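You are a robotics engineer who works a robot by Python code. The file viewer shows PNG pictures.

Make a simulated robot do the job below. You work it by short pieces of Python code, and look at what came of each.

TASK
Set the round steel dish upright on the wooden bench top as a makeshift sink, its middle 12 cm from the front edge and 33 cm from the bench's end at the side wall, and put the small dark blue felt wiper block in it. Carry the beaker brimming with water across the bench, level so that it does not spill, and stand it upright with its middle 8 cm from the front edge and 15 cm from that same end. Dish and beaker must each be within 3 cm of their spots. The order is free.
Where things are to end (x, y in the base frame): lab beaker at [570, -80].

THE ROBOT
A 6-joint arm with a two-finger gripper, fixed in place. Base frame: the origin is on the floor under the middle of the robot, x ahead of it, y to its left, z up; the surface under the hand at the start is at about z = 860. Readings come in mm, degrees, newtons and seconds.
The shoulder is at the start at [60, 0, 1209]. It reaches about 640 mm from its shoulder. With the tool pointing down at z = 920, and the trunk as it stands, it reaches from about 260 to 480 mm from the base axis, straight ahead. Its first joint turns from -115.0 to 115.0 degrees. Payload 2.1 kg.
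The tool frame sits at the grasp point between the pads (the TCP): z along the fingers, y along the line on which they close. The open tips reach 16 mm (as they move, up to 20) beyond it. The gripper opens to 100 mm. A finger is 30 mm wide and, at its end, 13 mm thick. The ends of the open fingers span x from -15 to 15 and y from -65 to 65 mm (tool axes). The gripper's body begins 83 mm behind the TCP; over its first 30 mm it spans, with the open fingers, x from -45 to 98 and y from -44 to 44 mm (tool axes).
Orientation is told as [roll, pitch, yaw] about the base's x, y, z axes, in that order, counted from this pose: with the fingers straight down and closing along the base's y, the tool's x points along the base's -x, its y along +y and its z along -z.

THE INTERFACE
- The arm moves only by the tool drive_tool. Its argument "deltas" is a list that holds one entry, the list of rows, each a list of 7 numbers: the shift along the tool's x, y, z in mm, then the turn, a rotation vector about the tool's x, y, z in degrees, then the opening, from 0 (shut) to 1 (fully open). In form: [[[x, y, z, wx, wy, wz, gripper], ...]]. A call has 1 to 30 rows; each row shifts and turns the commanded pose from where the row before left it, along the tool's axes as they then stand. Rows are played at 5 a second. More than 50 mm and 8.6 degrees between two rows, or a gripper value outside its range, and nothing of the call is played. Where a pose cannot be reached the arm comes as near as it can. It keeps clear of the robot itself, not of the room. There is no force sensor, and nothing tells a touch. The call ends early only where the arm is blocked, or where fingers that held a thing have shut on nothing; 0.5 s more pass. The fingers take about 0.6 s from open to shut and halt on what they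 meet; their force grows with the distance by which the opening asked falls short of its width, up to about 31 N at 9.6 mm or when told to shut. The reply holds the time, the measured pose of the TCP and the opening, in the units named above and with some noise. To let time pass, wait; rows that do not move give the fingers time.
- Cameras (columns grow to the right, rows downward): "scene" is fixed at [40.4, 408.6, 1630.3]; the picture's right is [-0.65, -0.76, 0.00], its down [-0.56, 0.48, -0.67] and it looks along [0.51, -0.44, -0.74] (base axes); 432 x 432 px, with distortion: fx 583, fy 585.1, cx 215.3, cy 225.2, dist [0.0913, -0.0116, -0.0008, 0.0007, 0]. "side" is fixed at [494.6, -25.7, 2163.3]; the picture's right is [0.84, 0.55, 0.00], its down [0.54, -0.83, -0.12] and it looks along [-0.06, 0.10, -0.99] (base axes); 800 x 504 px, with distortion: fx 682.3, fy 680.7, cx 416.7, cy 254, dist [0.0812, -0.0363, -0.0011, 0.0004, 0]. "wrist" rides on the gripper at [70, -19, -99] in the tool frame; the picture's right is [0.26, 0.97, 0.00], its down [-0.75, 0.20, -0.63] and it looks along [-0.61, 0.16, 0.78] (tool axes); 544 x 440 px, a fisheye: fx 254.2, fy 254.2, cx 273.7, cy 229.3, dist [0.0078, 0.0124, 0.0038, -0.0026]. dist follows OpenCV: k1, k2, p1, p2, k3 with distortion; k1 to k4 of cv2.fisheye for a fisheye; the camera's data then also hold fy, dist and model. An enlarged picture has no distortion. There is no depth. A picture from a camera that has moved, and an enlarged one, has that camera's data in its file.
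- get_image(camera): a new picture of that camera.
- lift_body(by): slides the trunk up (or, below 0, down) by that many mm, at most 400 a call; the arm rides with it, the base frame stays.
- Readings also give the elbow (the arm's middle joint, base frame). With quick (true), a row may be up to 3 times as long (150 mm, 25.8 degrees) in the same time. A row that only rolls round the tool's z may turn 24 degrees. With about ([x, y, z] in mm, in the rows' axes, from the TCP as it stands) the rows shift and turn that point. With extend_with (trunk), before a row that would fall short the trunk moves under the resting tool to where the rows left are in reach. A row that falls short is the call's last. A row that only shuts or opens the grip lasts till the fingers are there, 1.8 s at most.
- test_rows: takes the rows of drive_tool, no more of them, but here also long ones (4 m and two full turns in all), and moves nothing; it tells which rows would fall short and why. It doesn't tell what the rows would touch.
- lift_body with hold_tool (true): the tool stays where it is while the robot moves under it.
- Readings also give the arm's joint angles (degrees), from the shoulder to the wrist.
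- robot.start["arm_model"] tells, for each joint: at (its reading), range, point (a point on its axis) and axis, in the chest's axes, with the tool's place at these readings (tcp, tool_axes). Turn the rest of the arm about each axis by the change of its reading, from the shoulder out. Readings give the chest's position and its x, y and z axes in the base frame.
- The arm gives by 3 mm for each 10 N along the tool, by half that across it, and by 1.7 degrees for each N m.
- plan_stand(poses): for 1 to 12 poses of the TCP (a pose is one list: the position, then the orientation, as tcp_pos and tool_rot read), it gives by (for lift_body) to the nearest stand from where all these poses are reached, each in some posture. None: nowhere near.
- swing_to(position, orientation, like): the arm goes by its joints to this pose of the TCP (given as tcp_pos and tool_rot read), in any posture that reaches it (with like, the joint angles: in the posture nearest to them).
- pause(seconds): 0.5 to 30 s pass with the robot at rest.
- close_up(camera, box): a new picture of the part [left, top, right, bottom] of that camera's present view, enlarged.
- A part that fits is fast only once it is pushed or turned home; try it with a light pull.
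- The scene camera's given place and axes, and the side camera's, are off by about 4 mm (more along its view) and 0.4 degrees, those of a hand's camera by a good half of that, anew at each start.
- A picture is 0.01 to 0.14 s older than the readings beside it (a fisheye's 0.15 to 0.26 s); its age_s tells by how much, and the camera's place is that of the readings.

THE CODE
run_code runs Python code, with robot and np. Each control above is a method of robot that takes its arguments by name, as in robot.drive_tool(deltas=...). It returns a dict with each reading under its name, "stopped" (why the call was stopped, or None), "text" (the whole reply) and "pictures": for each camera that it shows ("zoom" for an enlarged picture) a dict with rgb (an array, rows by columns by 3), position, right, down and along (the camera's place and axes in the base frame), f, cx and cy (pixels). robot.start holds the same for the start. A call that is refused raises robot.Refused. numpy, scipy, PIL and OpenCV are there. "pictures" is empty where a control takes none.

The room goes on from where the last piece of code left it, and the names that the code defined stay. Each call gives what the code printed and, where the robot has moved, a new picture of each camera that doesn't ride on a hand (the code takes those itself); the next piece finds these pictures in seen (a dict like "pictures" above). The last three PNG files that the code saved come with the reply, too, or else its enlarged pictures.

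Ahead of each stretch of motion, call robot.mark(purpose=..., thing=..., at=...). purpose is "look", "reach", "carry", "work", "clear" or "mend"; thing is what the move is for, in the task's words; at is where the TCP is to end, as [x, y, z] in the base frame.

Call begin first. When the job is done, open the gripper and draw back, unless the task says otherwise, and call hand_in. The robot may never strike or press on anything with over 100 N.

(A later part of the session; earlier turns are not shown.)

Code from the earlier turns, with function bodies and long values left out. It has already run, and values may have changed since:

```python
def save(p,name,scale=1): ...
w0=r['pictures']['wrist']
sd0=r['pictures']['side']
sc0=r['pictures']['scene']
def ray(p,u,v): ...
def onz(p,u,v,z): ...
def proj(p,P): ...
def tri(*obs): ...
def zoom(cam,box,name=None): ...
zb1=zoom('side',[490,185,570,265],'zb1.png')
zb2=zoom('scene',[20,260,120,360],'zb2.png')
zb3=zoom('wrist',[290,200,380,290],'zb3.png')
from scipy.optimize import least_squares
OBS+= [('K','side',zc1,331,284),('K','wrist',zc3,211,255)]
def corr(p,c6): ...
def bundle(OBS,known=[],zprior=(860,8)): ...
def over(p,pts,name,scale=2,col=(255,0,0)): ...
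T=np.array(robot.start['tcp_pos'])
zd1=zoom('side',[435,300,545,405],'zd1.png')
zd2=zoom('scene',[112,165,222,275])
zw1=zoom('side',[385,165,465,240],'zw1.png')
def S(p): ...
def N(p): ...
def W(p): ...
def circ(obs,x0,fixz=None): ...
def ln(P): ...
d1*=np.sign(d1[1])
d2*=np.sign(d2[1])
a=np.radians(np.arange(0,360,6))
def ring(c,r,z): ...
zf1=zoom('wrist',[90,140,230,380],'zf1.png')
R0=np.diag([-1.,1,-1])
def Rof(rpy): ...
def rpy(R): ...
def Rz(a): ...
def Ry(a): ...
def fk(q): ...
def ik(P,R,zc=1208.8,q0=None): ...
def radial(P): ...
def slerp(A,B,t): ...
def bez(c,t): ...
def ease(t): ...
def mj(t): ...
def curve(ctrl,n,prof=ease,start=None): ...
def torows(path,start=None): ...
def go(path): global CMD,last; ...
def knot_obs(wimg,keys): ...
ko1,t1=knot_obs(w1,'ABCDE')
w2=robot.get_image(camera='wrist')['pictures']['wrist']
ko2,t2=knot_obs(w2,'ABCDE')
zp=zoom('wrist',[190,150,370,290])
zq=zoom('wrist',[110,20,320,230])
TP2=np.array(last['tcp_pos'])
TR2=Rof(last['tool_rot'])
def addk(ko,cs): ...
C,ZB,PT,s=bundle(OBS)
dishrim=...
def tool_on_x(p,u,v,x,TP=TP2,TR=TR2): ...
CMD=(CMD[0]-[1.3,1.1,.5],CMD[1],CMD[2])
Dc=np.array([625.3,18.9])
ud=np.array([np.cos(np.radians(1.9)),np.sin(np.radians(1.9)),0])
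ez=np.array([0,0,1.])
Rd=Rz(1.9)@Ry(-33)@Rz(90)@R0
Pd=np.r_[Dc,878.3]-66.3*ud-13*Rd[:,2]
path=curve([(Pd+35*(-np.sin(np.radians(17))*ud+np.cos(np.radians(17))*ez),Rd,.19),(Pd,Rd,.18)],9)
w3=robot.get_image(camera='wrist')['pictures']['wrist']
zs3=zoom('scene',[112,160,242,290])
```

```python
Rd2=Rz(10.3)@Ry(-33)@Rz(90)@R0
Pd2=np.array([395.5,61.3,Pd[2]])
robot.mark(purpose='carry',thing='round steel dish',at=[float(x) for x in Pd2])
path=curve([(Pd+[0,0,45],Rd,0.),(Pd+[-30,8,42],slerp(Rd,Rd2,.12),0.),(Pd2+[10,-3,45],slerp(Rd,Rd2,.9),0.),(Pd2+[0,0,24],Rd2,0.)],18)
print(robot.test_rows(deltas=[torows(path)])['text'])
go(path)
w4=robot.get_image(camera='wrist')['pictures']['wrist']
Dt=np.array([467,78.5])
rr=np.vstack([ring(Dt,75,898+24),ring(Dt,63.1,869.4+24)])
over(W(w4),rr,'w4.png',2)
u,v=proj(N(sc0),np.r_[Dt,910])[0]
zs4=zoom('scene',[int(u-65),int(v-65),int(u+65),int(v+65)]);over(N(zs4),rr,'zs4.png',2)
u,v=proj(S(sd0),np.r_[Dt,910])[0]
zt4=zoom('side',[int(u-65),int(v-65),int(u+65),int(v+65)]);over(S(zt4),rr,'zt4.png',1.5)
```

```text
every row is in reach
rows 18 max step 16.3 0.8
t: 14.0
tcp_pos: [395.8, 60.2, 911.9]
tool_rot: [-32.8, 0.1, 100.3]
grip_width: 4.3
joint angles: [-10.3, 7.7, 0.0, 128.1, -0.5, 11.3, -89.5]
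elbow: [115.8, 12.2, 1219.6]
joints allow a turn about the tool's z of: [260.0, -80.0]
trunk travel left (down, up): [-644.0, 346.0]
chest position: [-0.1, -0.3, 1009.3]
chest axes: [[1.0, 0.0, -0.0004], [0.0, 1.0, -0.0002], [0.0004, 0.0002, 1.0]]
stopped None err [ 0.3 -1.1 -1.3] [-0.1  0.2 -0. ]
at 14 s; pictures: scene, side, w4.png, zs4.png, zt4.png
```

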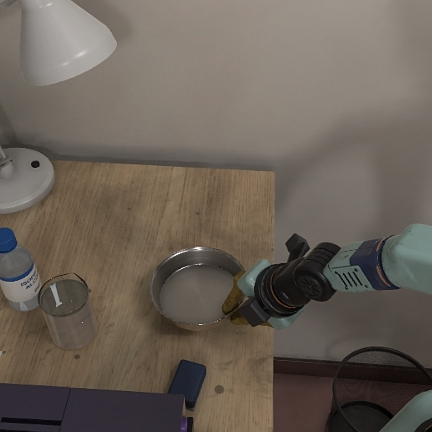

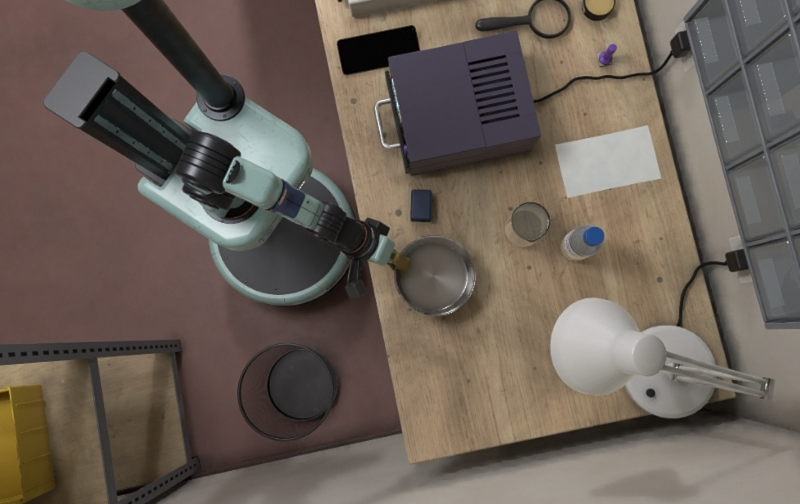

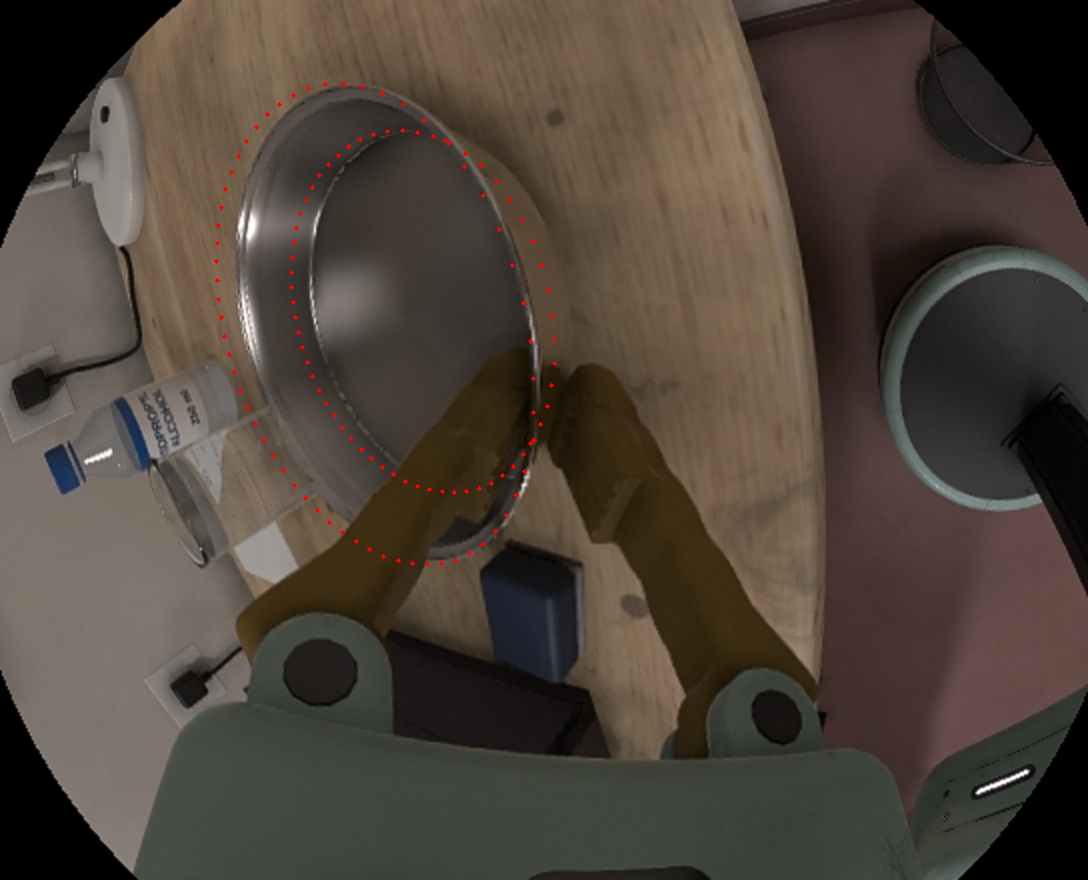

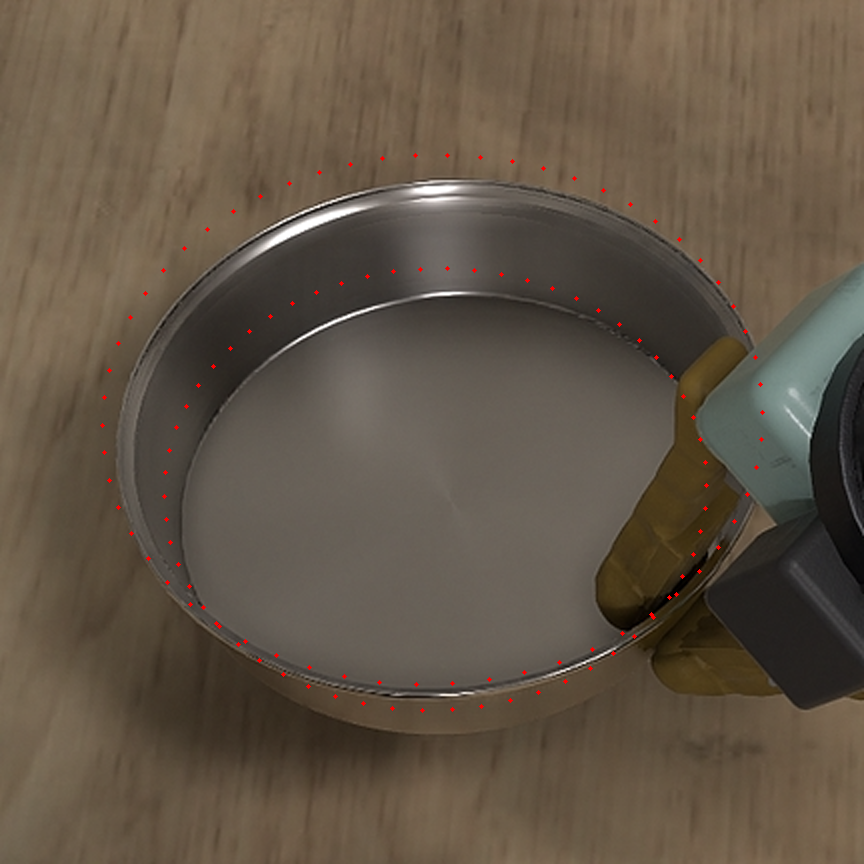

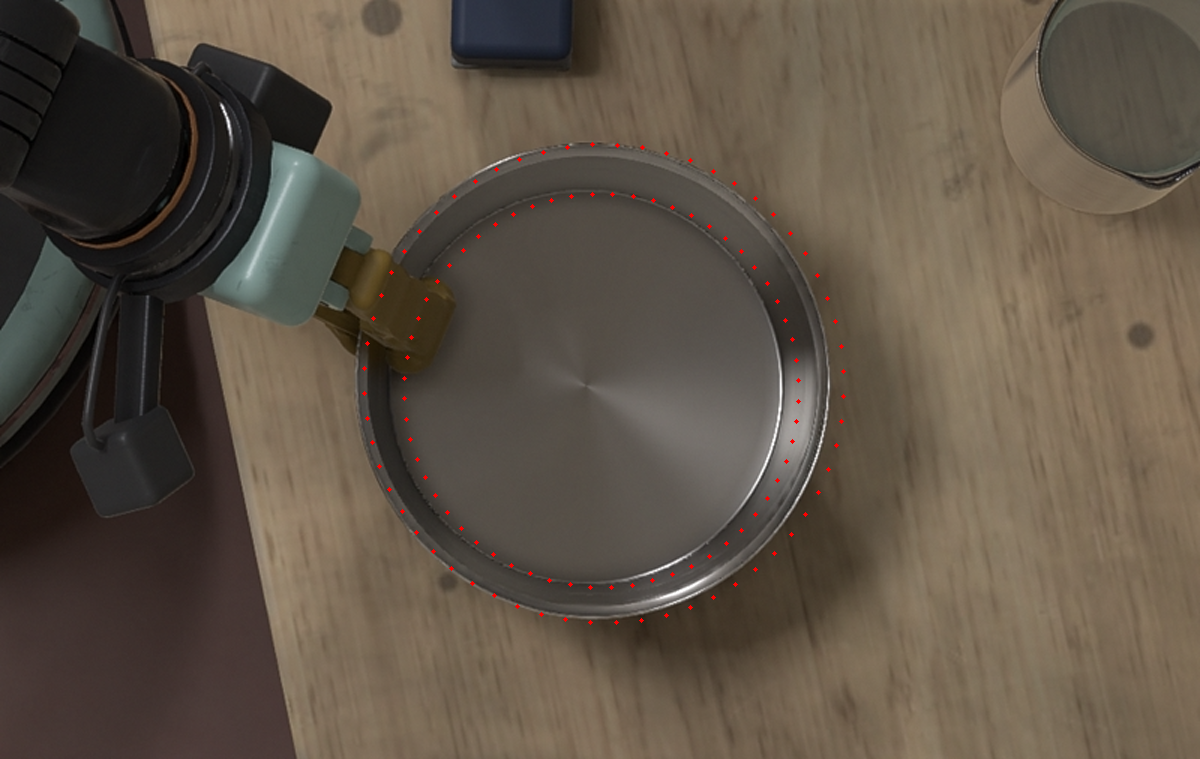

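```python
def circ3(obs,x0,r):
    def res(x):
        n=np.array([x[3],x[4],1.]);n/=np.linalg.norm(n);out=[]
        for p,pts,sc in obs:
            for u,v in pts:
                o,d=ray(p,(u+.5)/sc-.5,(v+.5)/sc-.5);P=o+d*((x[:3]-o)@n)/(d@n);out.append(np.linalg.norm(P-x[:3])-r)
        return out
    s=least_squares(res,np.r_[x0,0,0]);return s.x[:3],np.degrees(np.arctan(s.x[3:])),np.abs(s.fun).max().round(2)
print(circ3([(S(zt4),[(590,190),(782,390),(590,583),(389,400),(725,248),(724,525),(447,524),(460,235)],1.5),
(N(zs4),[(450,293),(310,334),(183,520),(230,400),(590,316),(660,364)],2),
(W(w4),[(311,280),(342,170),(400,131),(345,398),(385,457)],2)],[465,78,890],63.1))
print(tri((S(zt4),587/1.5,385/1.5),(N(zs4),449/2,503/2)))
```

```text
(array([462. ,  77.2, 889.3]), array([2.5, 1.4]), np.float64(1.54))
(array([462.5,  77.7, 887.6]), [0.2, 0.2])
at 14 s; pictures: none, as the robot has not moved
```

```python
Rd3=Rz(10.4)@Ry(-35.5)@Rz(90)@R0
Pd3=np.array([398.5,62.3,889.0])
robot.mark(purpose='carry',thing='round steel dish',at=[float(x) for x in Pd3])
go(curve([(Pd3,Rd3,0.)],7))
robot.mark(purpose='clear',thing='round steel dish',at=[float(x) for x in Pd3])
go([(Pd3,Rd3,.18)])
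w5=robot.get_image(camera='wrist')['pictures']['wrist']
rr=np.vstack([ring(Dt,75,898),ring(Dt,63.1,869.4)])
wp=np.array([onz(S(zw1),u,v,876) for u,v in [(306,163),(446,167),(441,375),(301,372)]]);Wc=wp.mean(0);Wa=np.degrees(np.arctan2(*(wp[0]+wp[1]-wp[2]-wp[3])[[1,0]]));print(Wc,Wa)
over(W(w5),np.vstack([rr,wp,wp-[0,0,20]]),'w5.png',2)
```

```text
rows 7 max step 5.4 0.6
t: 15.6
tcp_pos: [397.4, 60.6, 889.8]
tool_rot: [-35.4, 0.0, 100.3]
grip_width: 3.3
joint angles: [-10.3, 12.3, 0.0, 132.5, 1.5, 0.0, -91.4]
elbow: [134.2, 14.4, 1215.6]
joints allow a turn about the tool's z of: [360.0, -240.0]
trunk travel left (down, up): [-644.0, 346.0]
chest position: [-0.5, -0.4, 1009.4]
chest axes: [[1.0, 0.0, 0.0], [0.0, 1.0, -0.0001], [0.0, 0.0001, 1.0]]
stopped None err [-1.1 -1.7  0.8] [-0.   0.1 -0.1]
rows 1 max step 0.0 0.0
t: 16.4
tcp_pos: [399.0, 62.6, 888.5]
tool_rot: [-35.3, 0.0, 100.4]
grip_width: 18.2
joint angles: [-10.3, 12.5, 0.0, 132.5, 1.5, -0.3, -91.4]
elbow: [135.4, 14.8, 1213.9]
joints allow a turn about the tool's z of: [360.0, -240.0]
trunk travel left (down, up): [-644.0, 346.0]
chest position: [-0.5, -0.3, 1009.3]
chest axes: [[1.0, 0.0, 0.0], [0.0, 1.0, -0.0002], [0.0, 0.0002, 1.0]]
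stopped None err [ 0.5  0.3 -0.5] [-0.   0.2  0. ]
[367.1 179.4 876. ] 121.97360925526459
at 16 s; pictures: scene, side, w5.png
```

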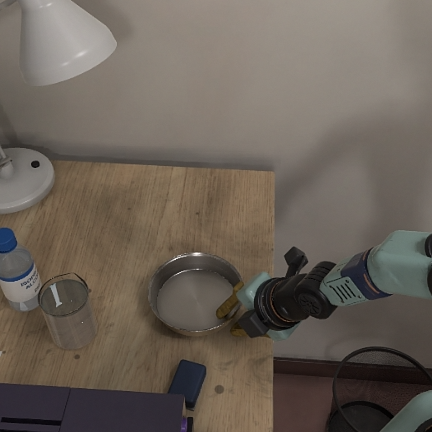

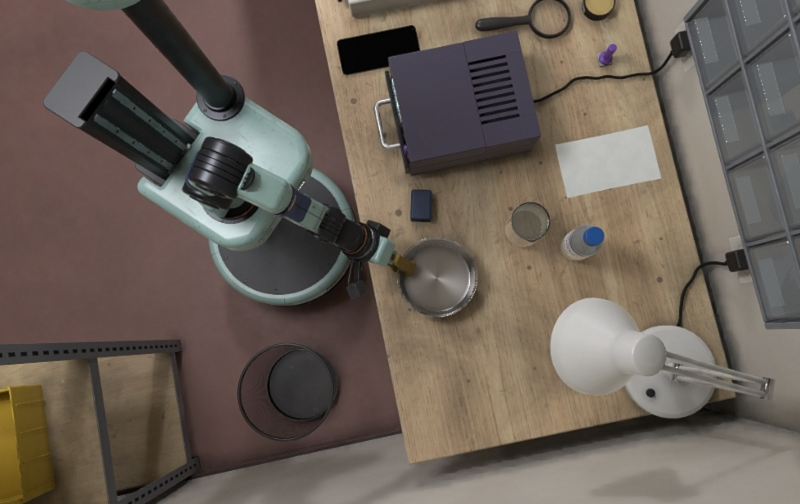

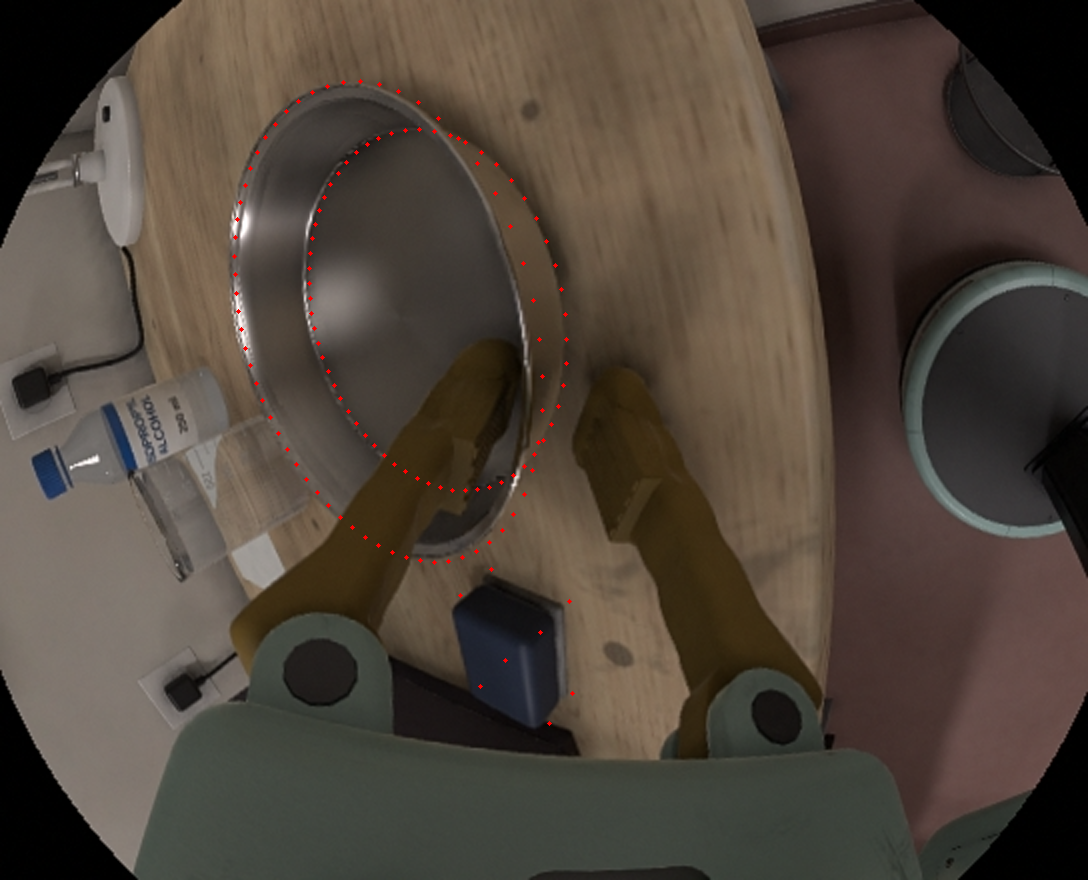

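```python
Rw=Rz(Wa)@Ry(-10)@R0
Pw=np.array([Wc[0],Wc[1],872.])-9*Rw[:,2];print(Pw)
u2=np.array([np.cos(np.radians(10.4)),np.sin(np.radians(10.4)),0]);up=-np.sin(np.radians(15))*u2+np.cos(np.radians(15))*ez
Rt=lambda t:Rz(10.4)@Ry(-t)@Rz(90)@R0
path=curve([(Pd3+35*up,Rt(32),.18),(Pd3+60*up,Rt(27),.18),(Pd3+85*up,Rt(20),.18),(Pw-95*Rw[:,2],Rw,.62),(Pw-42*Rw[:,2],Rw,.62)],18)
out=[];g=.18
for p,r,_ in path:
    if p[2]>925 or g>.18: g=min(.62,g+.11)
    out.append((p,r,g))
path=out
for p,r,g in path: print(p,g,round(float(np.linalg.norm((p+13*r[:,2])[:2]-Dt)),1),ik(p,r,1009.3)[0])
print(robot.test_rows(deltas=[torows(path)])['text'])
robot.mark(purpose='reach',thing='dark blue felt wiper block',at=[float(x) for x in Pw])
go(path)
w6=robot.get_image(camera='wrist')['pictures']['wrist']
over(W(w6),np.vstack([rr,wp,wp-[0,0,20]]),'w6.png',2)
```

```text
[367.9 178.1 880.9]
[398.1  62.2 890.7] 0.18 63.3 [-10.5  12.  132.4 -13.8   0.3 -76.2]
[396.7  62.  895.7] 0.18 64.8 [-10.5  10.8 131.7  -1.4   2.7 -88.6]
[394.6  61.6 903.8] 0.18 67.1 [-10.5   9.1 130.3  -0.5   6.9 -89.4]
[391.8  61.4 914.5] 0.18 70.2 [-10.5   7.1 128.   -0.1  12.7 -89.8]
[388.5  62.3 926.7] 0.29 73.7 [-10.7   5.6 124.3   0.3  20.3 -90.3]
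[385.3  65.9 938.8] 0.39999999999999997 76.8 [-11.2   5.3 118.9   1.   29.2 -91.2]
[382.6  73.5 948.5] 0.51 79.7 [-12.1   6.6 112.4   1.9  38.3 -92.5]
[380.5  84.3 954.9] 0.62 82.9 [-13.3   9.3 105.4   3.   46.6 -94. ]
[378.9  97.  958.4] 0.62 87.4 [-14.7  12.9  98.3   4.2  54.  -95.5]
[377.6 110.6 959.5] 0.62 93.6 [-16.2  17.   91.3   5.3  60.6 -96.8]
[376.6 124.2 958.4] 0.62 101.0 [-17.7  21.4  84.6   6.4  66.3 -98.1]
[375.7 137.2 955.4] 0.62 109.2 [-19.   25.7  78.4   7.4  71.2 -99.1]
[374.8 148.9 950.7] 0.62 117.3 [ -20.2   29.9   73.     8.4   75.  -100. ]
[374.  158.8 944.3] 0.62 124.6 [ -21.3   33.4   68.8    9.1   77.5 -100.7]
[373.2 165.9 936.7] 0.62 130.3 [ -22.1   36.    66.6    9.7   78.4 -101.2]
[372.5 170.  929.3] 0.62 133.7 [ -22.5   37.4   66.3   10.    77.9 -101.5]
[372.  171.6 924.1] 0.62 135.2 [ -22.8   37.8   67.    10.1   76.9 -101.6]
[371.8 171.9 922.2] 0.62 135.6 [ -22.8   37.9   67.4   10.1   76.5 -101.7]
every row is in reach
rows 18 max step 13.7 4.8
t: 20.4
tcp_pos: [371.2, 172.6, 921.8]
tool_rot: [0.3, -10.3, 122.0]
grip_width: 61.5
joint angles: [-22.6, 37.8, 0.0, 67.8, 10.4, 76.5, -102.0]
elbow: [203.0, 60.1, 1162.8]
joints allow a turn about the tool's z of: [270.0, -70.0]
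trunk travel left (down, up): [-644.0, 346.0]
chest position: [-0.4, -0.3, 1009.3]
chest axes: [[1.0, 0.0, -0.0001], [0.0, 1.0, -0.0002], [0.0001, 0.0002, 1.0]]
stopped None err [-0.6  0.7 -0.4] [0.1 0.4 0.1]
at 20 s; pictures: scene, side, w6.png
```

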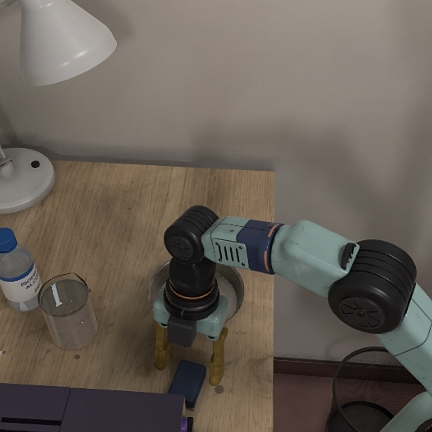

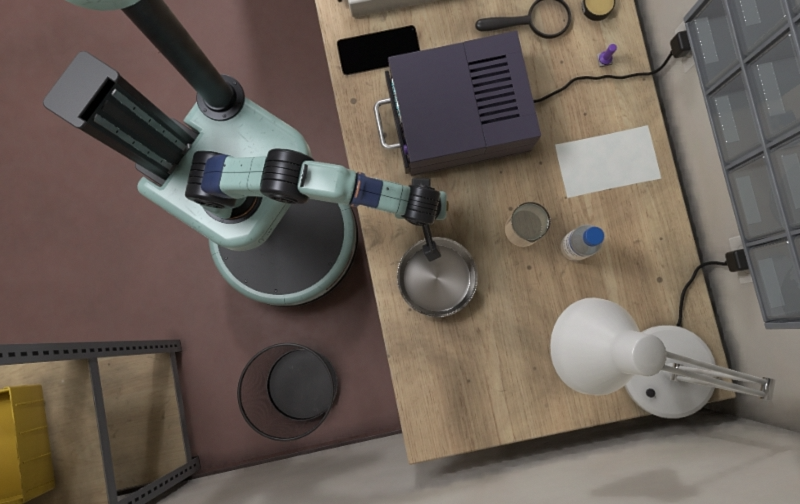

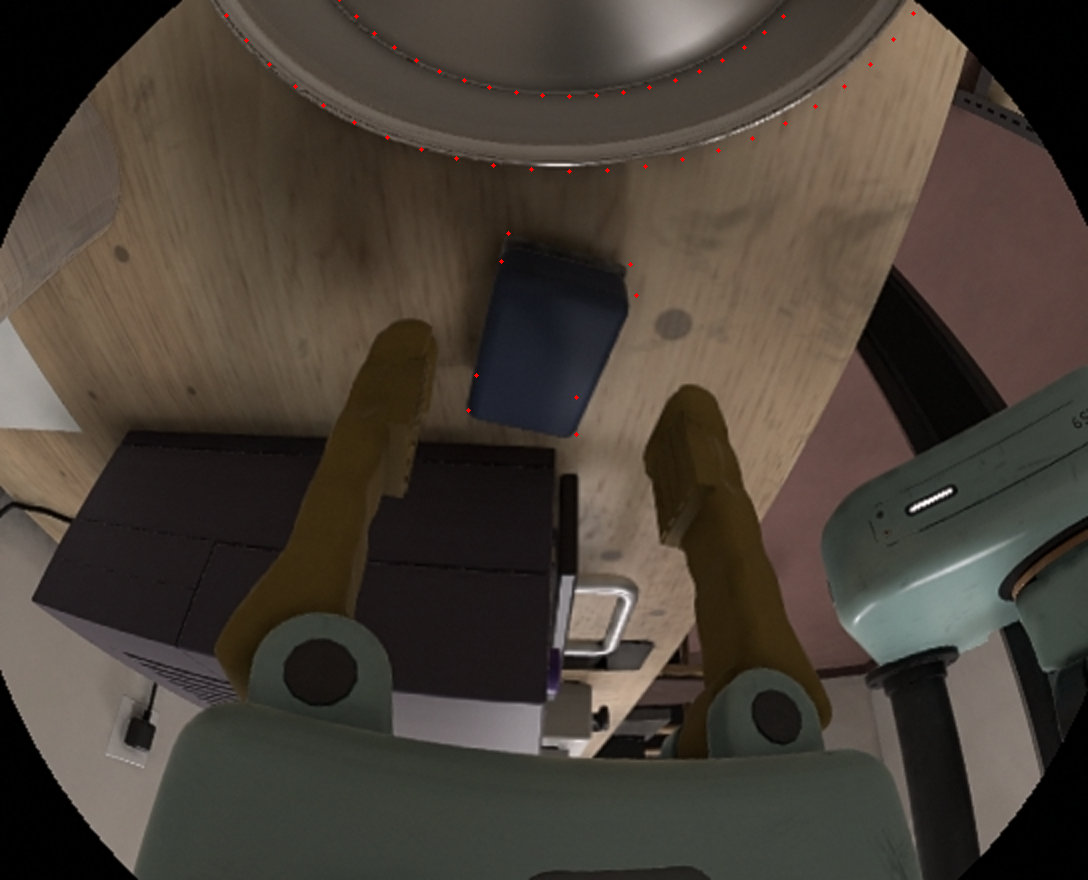

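```python
Pw=Pw+[-.7,1.1,-.4]
robot.mark(purpose='reach',thing='dark blue felt wiper block',at=[float(x) for x in Pw])
go(curve([(Pw,Rw,.62)],7)+[(Pw,Rw,.28)])
w7=robot.get_image(camera='wrist')['pictures']['wrist'];save(w7,'w7.png',1.5)
Rw2=Rz(45)@Ry(-10)@R0
Pw2=np.array([466.5,77.5,Pw[2]+13.3])
path=curve([(Pw+[0,0,70],Rw,.28),(Pw+[5,-8,100],slerp(Rw,Rw2,.1),.28),(Pw2+[-5,5,90],Rw2,.28),(Pw2+[0,0,55],Rw2,.28),(Pw2,Rw2,.28)],25)
cw=np.array([Rw.T@(p-[0,0,20]-Pw) for p in wp])
for p,r,g in path:
    q=p+cw@r.T;d=np.linalg.norm(q[:,:2]-Dt,axis=1);print(p,d.min().round(),d.max().round(),q[:,2].min().round(),ik(p,r,1009.3)[0])
print(robot.test_rows(deltas=[torows(path)])['text'])
```

```text
rows 8 max step 9.5 0.0
t: 22.8
tcp_pos: [365.9, 179.5, 881.6]
tool_rot: [0.0, -10.3, 121.9]
grip_width: 39.9
joint angles: [-24.1, 40.1, 0.0, 75.4, 11.0, 66.4, -102.5]
elbow: [207.5, 68.7, 1156.8]
joints allow a turn about the tool's z of: [270.0, -70.0]
trunk travel left (down, up): [-644.0, 346.0]
chest position: [-0.7, -0.4, 1009.3]
chest axes: [[1.0, 0.0, 0.0002], [0.0, 1.0, -0.0001], [-0.0002, 0.0001, 1.0]]
stopped None err [-1.3  0.3  1.1] [ 0.3  0.2 -0.1]
[367.2 179.2 882. ] 109.0 176.0 858.0 [ -24.2   40.1   75.    10.8   66.6 -102.2]
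[367.3 179.1 886.5] 109.0 176.0 862.0 [ -24.2   39.7   74.4   10.7   67.6 -102. ]
[367.4 179.  894. ] 109.0 176.0 870.0 [ -24.1   39.1   73.3   10.6   69.2 -101.6]
[367.8 178.5 904.2] 108.0 175.0 880.0 [ -24.    38.4   71.7   10.5   71.5 -100.8]
[369.  177.1 916.4] 106.0 174.0 892.0 [-23.7  37.6  69.6  10.3  74.2 -99.4]
[371.6 174.2 928.9] 101.0 170.0 904.0 [-23.1  37.   67.2  10.2  76.9 -97.1]
[375.7 169.8 939.8] 95.0 165.0 915.0 [-22.2  36.6  64.7  10.2  79.2 -94. ]
[381.1 164.1 948.5] 86.0 157.0 924.0 [-21.   36.5  62.5  10.1  80.9 -90.3]
[387.4 157.6 955.1] 77.0 149.0 931.0 [-19.7  36.6  60.5  10.   82.1 -86.1]
[394.3 150.4 959.9] 67.0 139.0 935.0 [-18.4  36.8  58.7   9.9  82.9 -81.6]
[401.7 142.8 963.3] 57.0 128.0 939.0 [-17.   37.3  57.    9.8  83.4 -76.9]
[409.5 134.9 965.3] 47.0 116.0 941.0 [-15.6  37.8  55.4   9.5  83.6 -72. ]
[417.4 126.9 966. ] 38.0 104.0 942.0 [-14.3  38.6  53.8   9.2  83.6 -67.1]
[425.3 118.8 965.5] 31.0 92.0 941.0 [-13.   39.5  52.4   8.8  83.4 -62.2]
[433.1 111.  963.8] 26.0 80.0 939.0 [-11.9  40.5  51.    8.4  83.  -57.4]
[440.6 103.4 960.6] 25.0 68.0 936.0 [-10.8  41.7  49.9   7.9  82.4 -52.8]
[447.7  96.3 955.9] 26.0 58.0 931.0 [ -9.9  42.8  49.1   7.5  81.4 -48.6]
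[454.1  89.9 949.3] 28.0 49.0 925.0 [ -9.1  43.9  48.8   7.   80.1 -44.8]
[459.5  84.5 940.5] 32.0 42.0 916.0 [ -8.5  44.9  49.5   6.7  78.1 -41.9]
[463.4  80.5 929.4] 33.0 39.0 905.0 [ -8.   45.7  51.2   6.4  75.4 -40. ]
[465.5  78.5 917.5] 35.0 37.0 893.0 [ -7.7  46.2  53.5   6.4  72.4 -39.3]
[466.3  77.7 907.3] 35.0 37.0 883.0 [ -7.6  46.6  55.7   6.4  69.9 -39.3]
[466.5  77.5 899.8] 35.0 37.0 875.0 [ -7.6  46.9  57.2   6.5  68.  -39.4]
[466.5  77.5 895.3] 35.0 37.0 871.0 [ -7.6  47.1  58.1   6.6  66.9 -39.6]
[466.5  77.5 893.8] 35.0 37.0 869.0 [ -7.6  47.2  58.4   6.6  66.6 -39.6]
every row is in reach
at 23 s; pictures: scene, side, w7.png
```

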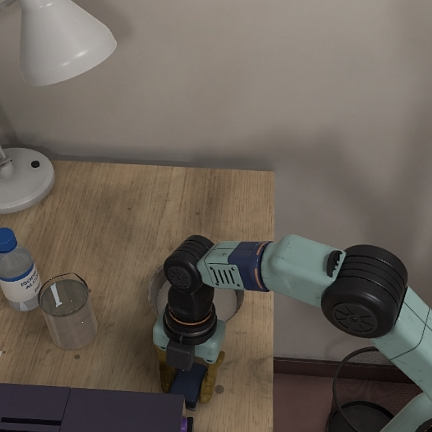

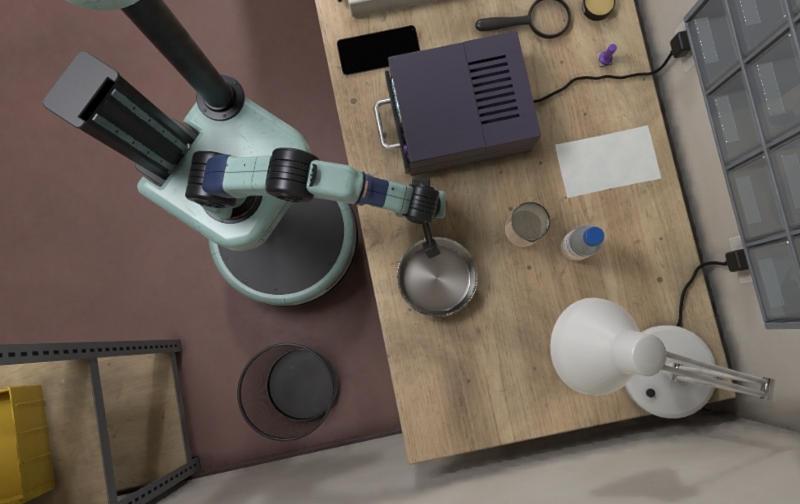

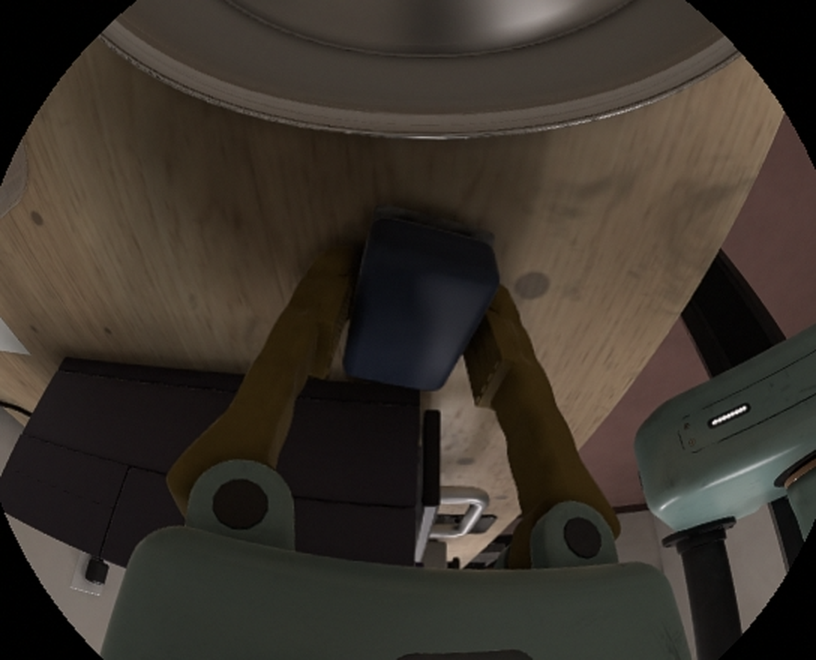

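```python
Pw2=Pw2+[0,0,.8]
path=curve([(Pw+[0,0,70],Rw,.28),(Pw+[5,-8,95],slerp(Rw,Rw2,.1),.28),(Pw2+[-5,5,80],Rw2,.28),(Pw2+[0,0,50],Rw2,.28),(Pw2,Rw2,.28)],23)
robot.mark(purpose='carry',thing='dark blue felt wiper block',at=[float(x) for x in Pw2])
go(path)
w8=robot.get_image(camera='wrist')['pictures']['wrist'];over(W(w8),rr,'w8.png',1.5)
u,v=proj(N(sc0),np.r_[Dt,890])[0]
zs8=zoom('scene',[int(u-60),int(v-60),int(u+60),int(v+60)]);save(zs8,'zs8.png',2)
print('beaker rim',circ([(S(zb1),[(281,230),(400,107),(528,225),(330,131),(505,295),(320,316)],1),
 (N(zb2),[(77,165),(170,240),(295,140),(110,94),(260,204),(105,219)],1),
 (W(zb3),[(290,268),(200,304),(280,415),(345,393),(345,278)],1)],[560,260,950,35]))
print('spout',tri((S(zb1),417,363),(N(zb2),227,56),(W(zb3),171,373)))
print('bottle cap',tri((S(sd0),1189/2,470/2),(N(sc0),8/2.5,587/2.5),(W(w0),667/2,623/2)),onz(S(zb1),593,385,ZB+5),onz(S(zb1),690,481,ZB+5))
```

```text
rows 23 max step 13.6 6.6
t: 27.8
tcp_pos: [465.6, 77.2, 894.8]
tool_rot: [0.2, -10.0, 45.2]
grip_width: 39.9
joint angles: [-7.5, 47.3, 0.0, 57.8, 6.8, 67.1, -39.9]
elbow: [239.7, 23.9, 1136.6]
joints allow a turn about the tool's z of: [210.0, -130.0]
trunk travel left (down, up): [-644.0, 346.0]
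chest position: [-0.8, -0.5, 1009.4]
chest axes: [[1.0, 0.0, 0.0003], [0.0, 1.0, 0.0], [-0.0003, 0.0, 1.0]]
stopped None err [-0.9 -0.3  0.2] [0.1 0.1 0.2]
beaker rim (array([554.6, 250.4, 950.9,  35.2]), np.float64(1.12))
spout (array([578.6, 220.2, 949.7]), [0.3, 0.6, 0.3])
bottle cap (array([ 655.4,  275.3, 1005. ]), [1.8, 2.2, 2.1]) [632.7 261.7 861.1] [672.8 253.  861.1]
at 28 s; pictures: scene, side, w8.png, zs8.png
```

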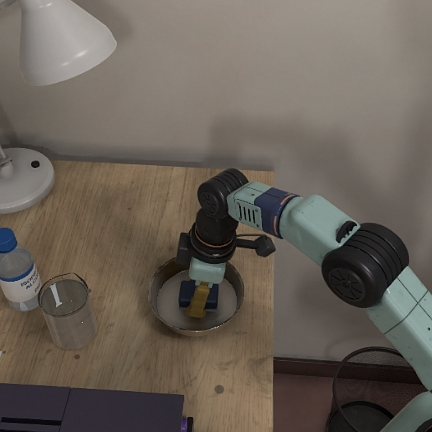

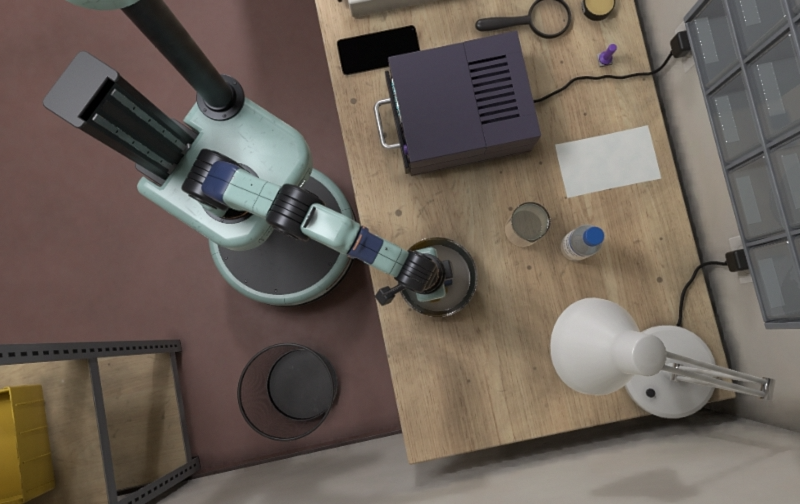

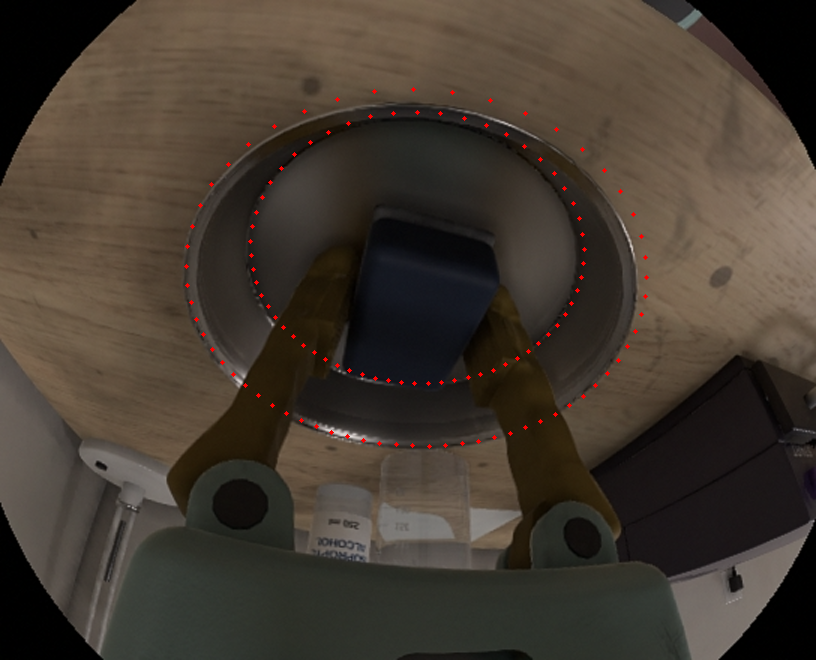

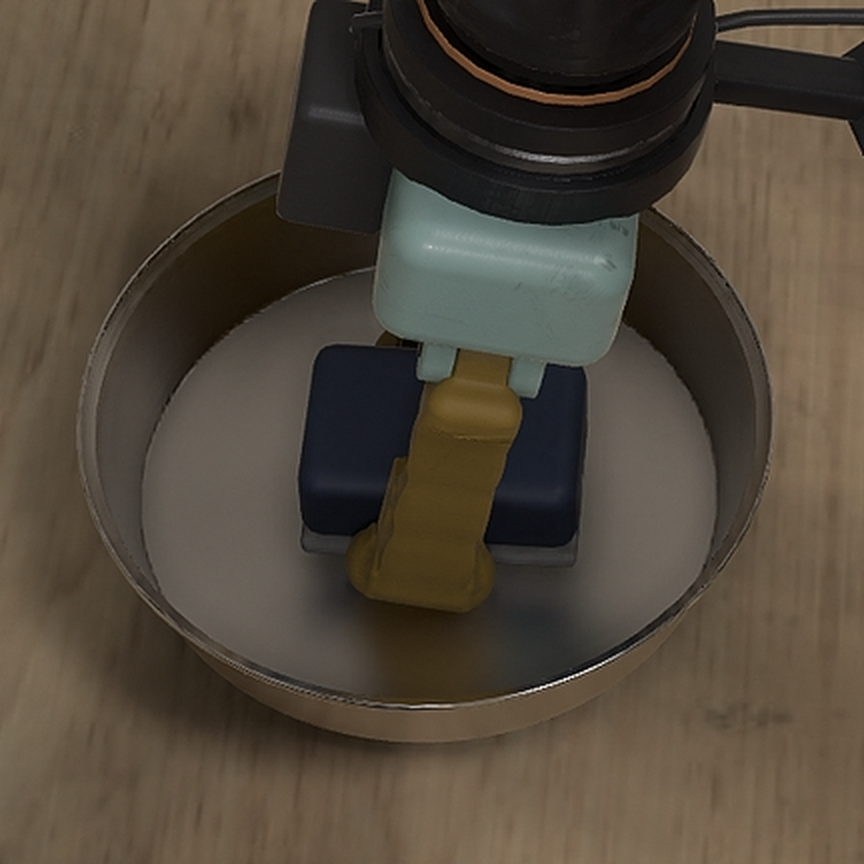

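```python
TP8=np.array(last['tcp_pos']);TR8=Rof(last['tool_rot'])
cp=TP8+TR8@[78,-21,-110]
u,v=proj(N(sc0),cp)[0];zh1=zoom('scene',[int(u-30),int(v-30),int(u+30),int(v+30)])
u,v=proj(S(sd0),cp)[0];zh2=zoom('side',[int(u-30),int(v-30),int(u+30),int(v+30)])
cr=np.array([.26,.97,0]);cd=np.array([-.75,.2,-.63]);ca=np.array([-.61,.16,.78]);c0=np.array([70,-19,-99.])
cube=np.array([c0+i*13*cr+j*13*cd-k*ca for i in (-1,1) for j in (-1,1) for k in (2,28)]);print(cube)
over(N(zh1),TP8+cube@TR8.T,'h1.png',2);over(S(zh2),TP8+cube@TR8.T,'h2.png',1.5)
```

```text
[[  77.6  -34.5  -92.4]
 [  93.5  -38.7 -112.7]
 [  58.1  -29.3 -108.8]
 [  74.   -33.5 -129. ]
 [  84.3   -9.3  -92.4]
 [ 100.2  -13.5 -112.7]
 [  64.8   -4.1 -108.8]
 [  80.7   -8.3 -129. ]]
at 28 s; pictures: h1.png, h2.png
```

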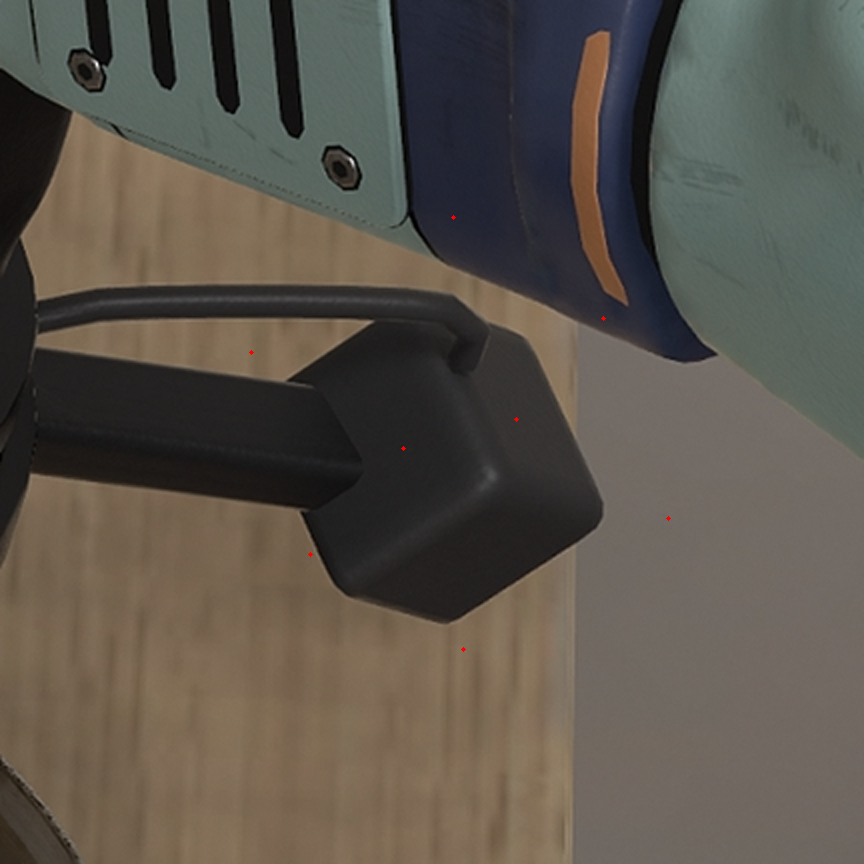

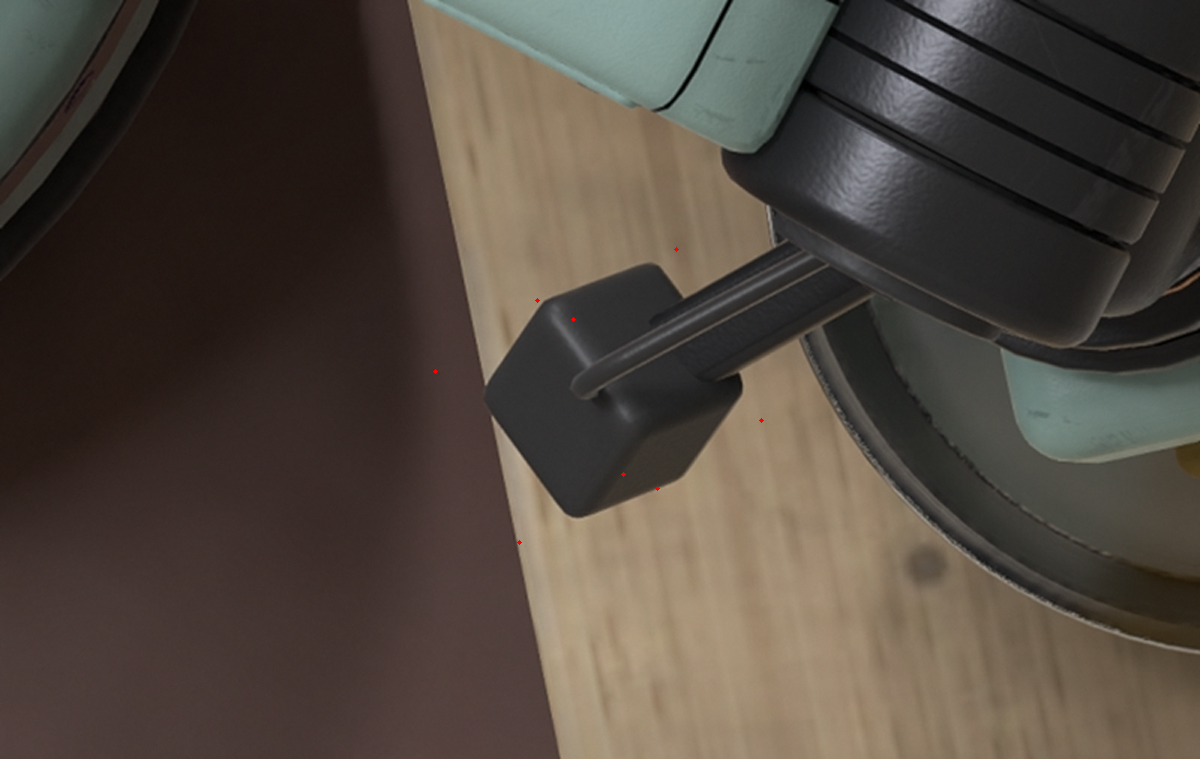

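```python
Bc=np.array([554.8,250.6]);Dn=np.array([469,79.])
def hand(g):
    pts=[cube]
    for sgn in (-1,1):
        for t in np.linspace(0,1,10):
            yc=30+(g*50+8-30)*t;z=-72+92*t
            pts.append([[x,sgn*(yc+dy),z] for x in (-15,0,15) for dy in (-7,7)])
    pts.append([[x,y,z] for x in (-24,0,24) for y in (-44,-22,0,22,44) for z in (-83,-112)])
    pts.append([[45*np.cos(t),45*np.sin(t),z] for t in a[::5] for z in (-112,-150,-220)])
    return np.vstack(pts)
def cyl(P,c,r,zt):
    dr=np.linalg.norm(P[:,:2]-c,axis=1)-r;dz=P[:,2]-zt
    return np.where((dr>0)&(dz>0),np.hypot(dr,dz),np.maximum(dr,dz)).min().round()
def oven(P):
    q=P[:,:2]-[316,219];s=-(q@d1);t=-(q@d2)-15;dz=P[:,2]-968
    return np.linalg.norm(np.maximum(np.stack([s,t,dz],1),0),axis=1).min().round()
def report(path,step=1,held=None):
    q=None
    for p,r,g in path[::step]+[path[-1]]:
        H=p+hand(g)@r.T
        if held is not None: H=np.vstack([H,p+held@r.T])
        q,e=ik(p,r,1009.3,q)
        print(p,round(g,2),'dish',cyl(H,Dn,76,899),'beaker',cyl(H,Bc,36,952),'bottle',cyl(H,np.array([655,275]),30,1010),'oven',oven(H),'low',H[:,2].min().round(),q,e)
TH=49;azb=24
Rb=Rz(azb)@Ry(-TH)@R0;ub=np.array([np.cos(np.radians(azb)),np.sin(np.radians(azb)),0])
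Pb=np.r_[Bc,914]+6*ub;print(Pb)
preb=Pb-78*Rb[:,2]
st=(Pw2,Rw2,.56)
pathA=curve([(Pw2+[0,0,65],Rw2,.56),(Pw2+[-5,5,120],slerp(Rw2,Rb,.4),.7),(Pb-150*Rb[:,2],Rb,1.2),(preb,Rb,1.)],20,start=st)
pathA=[(p,r,min(g,1.)) for p,r,g in pathA]
report(pathA)
pathB=curve([(Pb,Rb,1.)],12,start=pathA[-1]);report(pathB,2)
print(robot.test_rows(deltas=[torows(pathA+pathB[1::2])])['text'])
```

```text
[560.3 253.  914. ]
[466.5  77.5 896.4] 0.56 dish -25.0 beaker 131.0 bottle 218.0 oven 163.0 low 874.0 [ -7.6  47.1  57.9   6.6  67.2 -39.5] 0.0
[466.5  77.5 901.8] 0.56 dish -20.0 beaker 131.0 bottle 219.0 oven 163.0 low 879.0 [ -7.6  46.7  57.    6.5  68.3 -39.4] 0.0
[466.4  77.7 910.5] 0.56 dish -11.0 beaker 131.0 bottle 220.0 oven 163.0 low 888.0 [ -7.6  46.   55.9   6.6  69.9 -39.1] 0.0
[466.2  78.4 922.2] 0.57 dish 1.0 beaker 130.0 bottle 222.0 oven 162.0 low 900.0 [ -7.5  44.7  55.2   6.8  71.1 -38.6] 0.0
[465.8  80.3 936. ] 0.59 dish 14.0 beaker 128.0 bottle 223.0 oven 160.0 low 913.0 [ -7.5  42.5  55.8   7.4  71.5 -37.9] 0.0
[465.3  84.2 950.5] 0.61 dish 28.0 beaker 124.0 bottle 220.0 oven 155.0 low 927.0 [ -7.7  39.3  58.1   8.2  70.2 -36.9] 0.0
[464.7  91.  964.4] 0.66 dish 41.0 beaker 117.0 bottle 215.0 oven 148.0 low 940.0 [ -8.2  35.3  62.1   9.3  67.1 -35.3] 0.0
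[464.3 100.7 976.3] 0.71 dish 52.0 beaker 108.0 bottle 207.0 oven 138.0 low 951.0 [ -9.2  31.1  67.3  10.4  62.3 -33.3] 0.0
[464.4 113.2 985.7] 0.77 dish 61.0 beaker 99.0 bottle 198.0 oven 127.0 low 960.0 [-10.7  27.2  73.   11.4  56.3 -30.6] 0.0
[465.1 127.8 992.2] 0.83 dish 68.0 beaker 89.0 bottle 189.0 oven 115.0 low 966.0 [-12.9  23.9  78.5  11.8  49.6 -27.3] 0.0
[466.6 143.7 995.9] 0.89 dish 73.0 beaker 80.0 bottle 178.0 oven 102.0 low 969.0 [-15.5  21.6  83.3  11.5  42.4 -23.3] 0.0
[469.1 160.2 997. ] 0.94 dish 74.0 beaker 71.0 bottle 169.0 oven 91.0 low 970.0 [-18.5  20.5  87.1  10.2  35.4 -18.4] 0.0
[472.7 176.3 995.8] 0.99 dish 73.0 beaker 63.0 bottle 159.0 oven 81.0 low 970.0 [-21.4  20.6  89.7   7.4  28.8 -12.3] 0.0
[477.4 191.4 992.5] 1.0 dish 69.0 beaker 55.0 bottle 148.0 oven 73.0 low 967.0 [-24.1  21.8  91.    3.   23.2  -5.1] 0.0
[483.2 204.5 987.4] 1.0 dish 65.0 beaker 48.0 bottle 136.0 oven 69.0 low 962.0 [-26.2  23.8  91.   -2.8  19.    2.8] 0.0
[489.7 215.  981.3] 1.0 dish 61.0 beaker 41.0 bottle 125.0 oven 67.0 low 957.0 [-27.7  26.4  89.9  -8.6  16.2  10.2] 0.0
[496.2 222.2 975.1] 1.0 dish 59.0 beaker 35.0 bottle 116.0 oven 66.0 low 951.0 [-28.5  28.9  88.2 -12.9  14.7  15.2] 0.0
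[501.7 226.5 969.8] 1.0 dish 58.0 beaker 29.0 bottle 109.0 oven 67.0 low 945.0 [-28.7  31.1  86.5 -14.7  14.1  17.4] 0.0
[505.3 228.5 966.4] 1.0 dish 58.0 beaker 26.0 bottle 105.0 oven 68.0 low 942.0 [-28.8  32.4  85.2 -15.1  13.9  17.8] 0.0
[506.5 229.1 965.2] 1.0 dish 57.0 beaker 25.0 bottle 103.0 oven 67.0 low 941.0 [-28.8  32.9  84.7 -15.1  13.9  17.8] 0.0
[506.5 229.1 965.2] 1.0 dish 57.0 beaker 25.0 bottle 103.0 oven 67.0 low 941.0 [-28.8  32.9  84.7 -15.1  13.9  17.8] 0.0
[507.4 229.5 964.3] 1.0 dish 57.0 beaker 24.0 bottle 102.0 oven 67.0 low 940.0 [-28.7  33.2  84.4 -15.1  13.9  17.7] 0.0
[514.4 232.6 957.7] 1.0 dish 58.0 beaker 19.0 bottle 95.0 oven 67.0 low 933.0 [-28.6  35.9  81.7 -14.7  14.   17.3] 0.0
[526.4 238.  946.2] 1.0 dish 51.0 beaker 14.0 bottle 82.0 oven 67.0 low 922.0 [-28.5  40.6  76.5 -13.7  14.4  16.2] 0.0
[540.4 244.2 933. ] 1.0 dish 38.0 beaker 8.0 bottle 68.0 oven 67.0 low 909.0 [-28.3  46.4  69.5 -12.2  15.5  14.6] 0.0
[552.4 249.5 921.5] 1.0 dish 27.0 beaker 3.0 bottle 56.0 oven 69.0 low 897.0 [-28.1  51.8  62.4 -10.6  17.2  12.9] 0.0
[559.4 252.6 914.9] 1.0 dish 21.0 beaker 0.0 bottle 49.0 oven 72.0 low 890.0 [-28.1  55.2  57.5  -9.7  18.6  11.8] 0.0
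[560.3 253.  914. ] 1.0 dish 20.0 beaker 0.0 bottle 48.0 oven 72.0 low 890.0 [-28.   55.7  56.8  -9.5  18.8  11.7] 0.0
every row is in reach
at 28 s; pictures: scene, side
```

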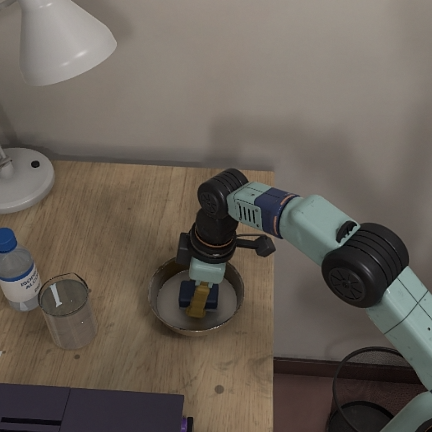

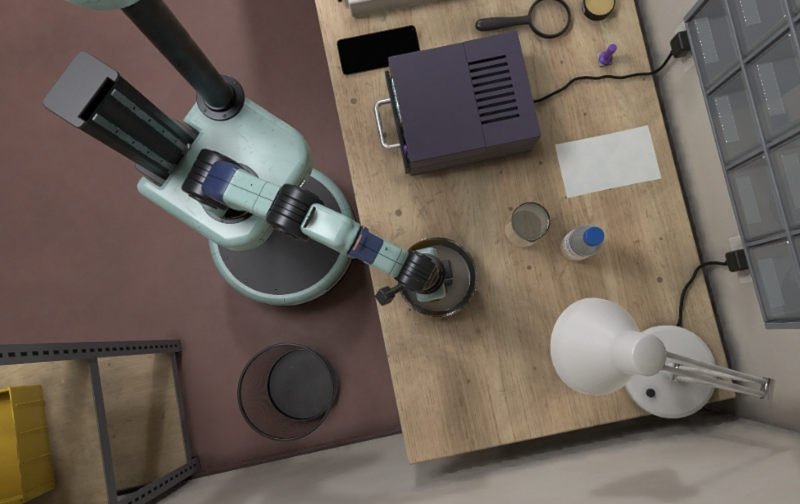

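```python
robot.mark(purpose='clear',thing='dark blue felt wiper block',at=[float(x) for x in Pw2])
go([st])
robot.mark(purpose='reach',thing='beaker of water',at=[float(x) for x in Pb])
go(pathA)
TP9=np.array(last['tcp_pos']);TR9=Rof(last['tool_rot'])
w9=robot.get_image(camera='wrist')['pictures']['wrist']
br=np.vstack([ring(Bc,35.3,951),ring(Bc,34.3,857)])
over(W(w9),br,'w9.png',2)
z91=zoom('wrist',[90,140,290,380]);save(z91,'z91.png',2)
z92=zoom('wrist',[190,190,370,390]);over(W(z92),br,'z92.png',2)
```

```text
rows 1 max step 0.0 0.0
t: 28.6
tcp_pos: [465.2, 77.4, 896.5]
tool_rot: [0.2, -10.0, 45.2]
grip_width: 55.2
joint angles: [-7.5, 47.1, 0.0, 58.4, 6.7, 66.8, -39.8]
elbow: [239.7, 23.9, 1136.6]
joints allow a turn about the tool's z of: [210.0, -130.0]
trunk travel left (down, up): [-644.0, 346.0]
chest position: [-0.0, 0.8, 1008.1]
chest axes: [[1.0, 0.0002, 0.0007], [-0.0002, 1.0, -0.0003], [-0.0007, 0.0003, 1.0]]
stopped None err [-1.3 -0.1  1.9] [0.1 0.1 0.2]
rows 20 max step 16.7 4.7
t: 32.9
tcp_pos: [505.8, 228.1, 964.9]
tool_rot: [0.2, -48.6, 23.9]
grip_width: 98.7
joint angles: [-28.7, 32.7, 0.0, 84.7, -13.9, 14.5, 16.7]
elbow: [188.3, 68.2, 1175.5]
joints allow a turn about the tool's z of: [150.0, -190.0]
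trunk travel left (down, up): [-644.0, 346.0]
chest position: [-0.8, 0.6, 1009.4]
chest axes: [[1.0, 0.0, -0.0001], [0.0, 1.0, -0.0003], [0.0001, 0.0003, 1.0]]
stopped None err [-0.7 -1.  -0.3] [-0.   0.4  0.1]
at 33 s; pictures: scene, side, w9.png, z91.png, z92.png
```

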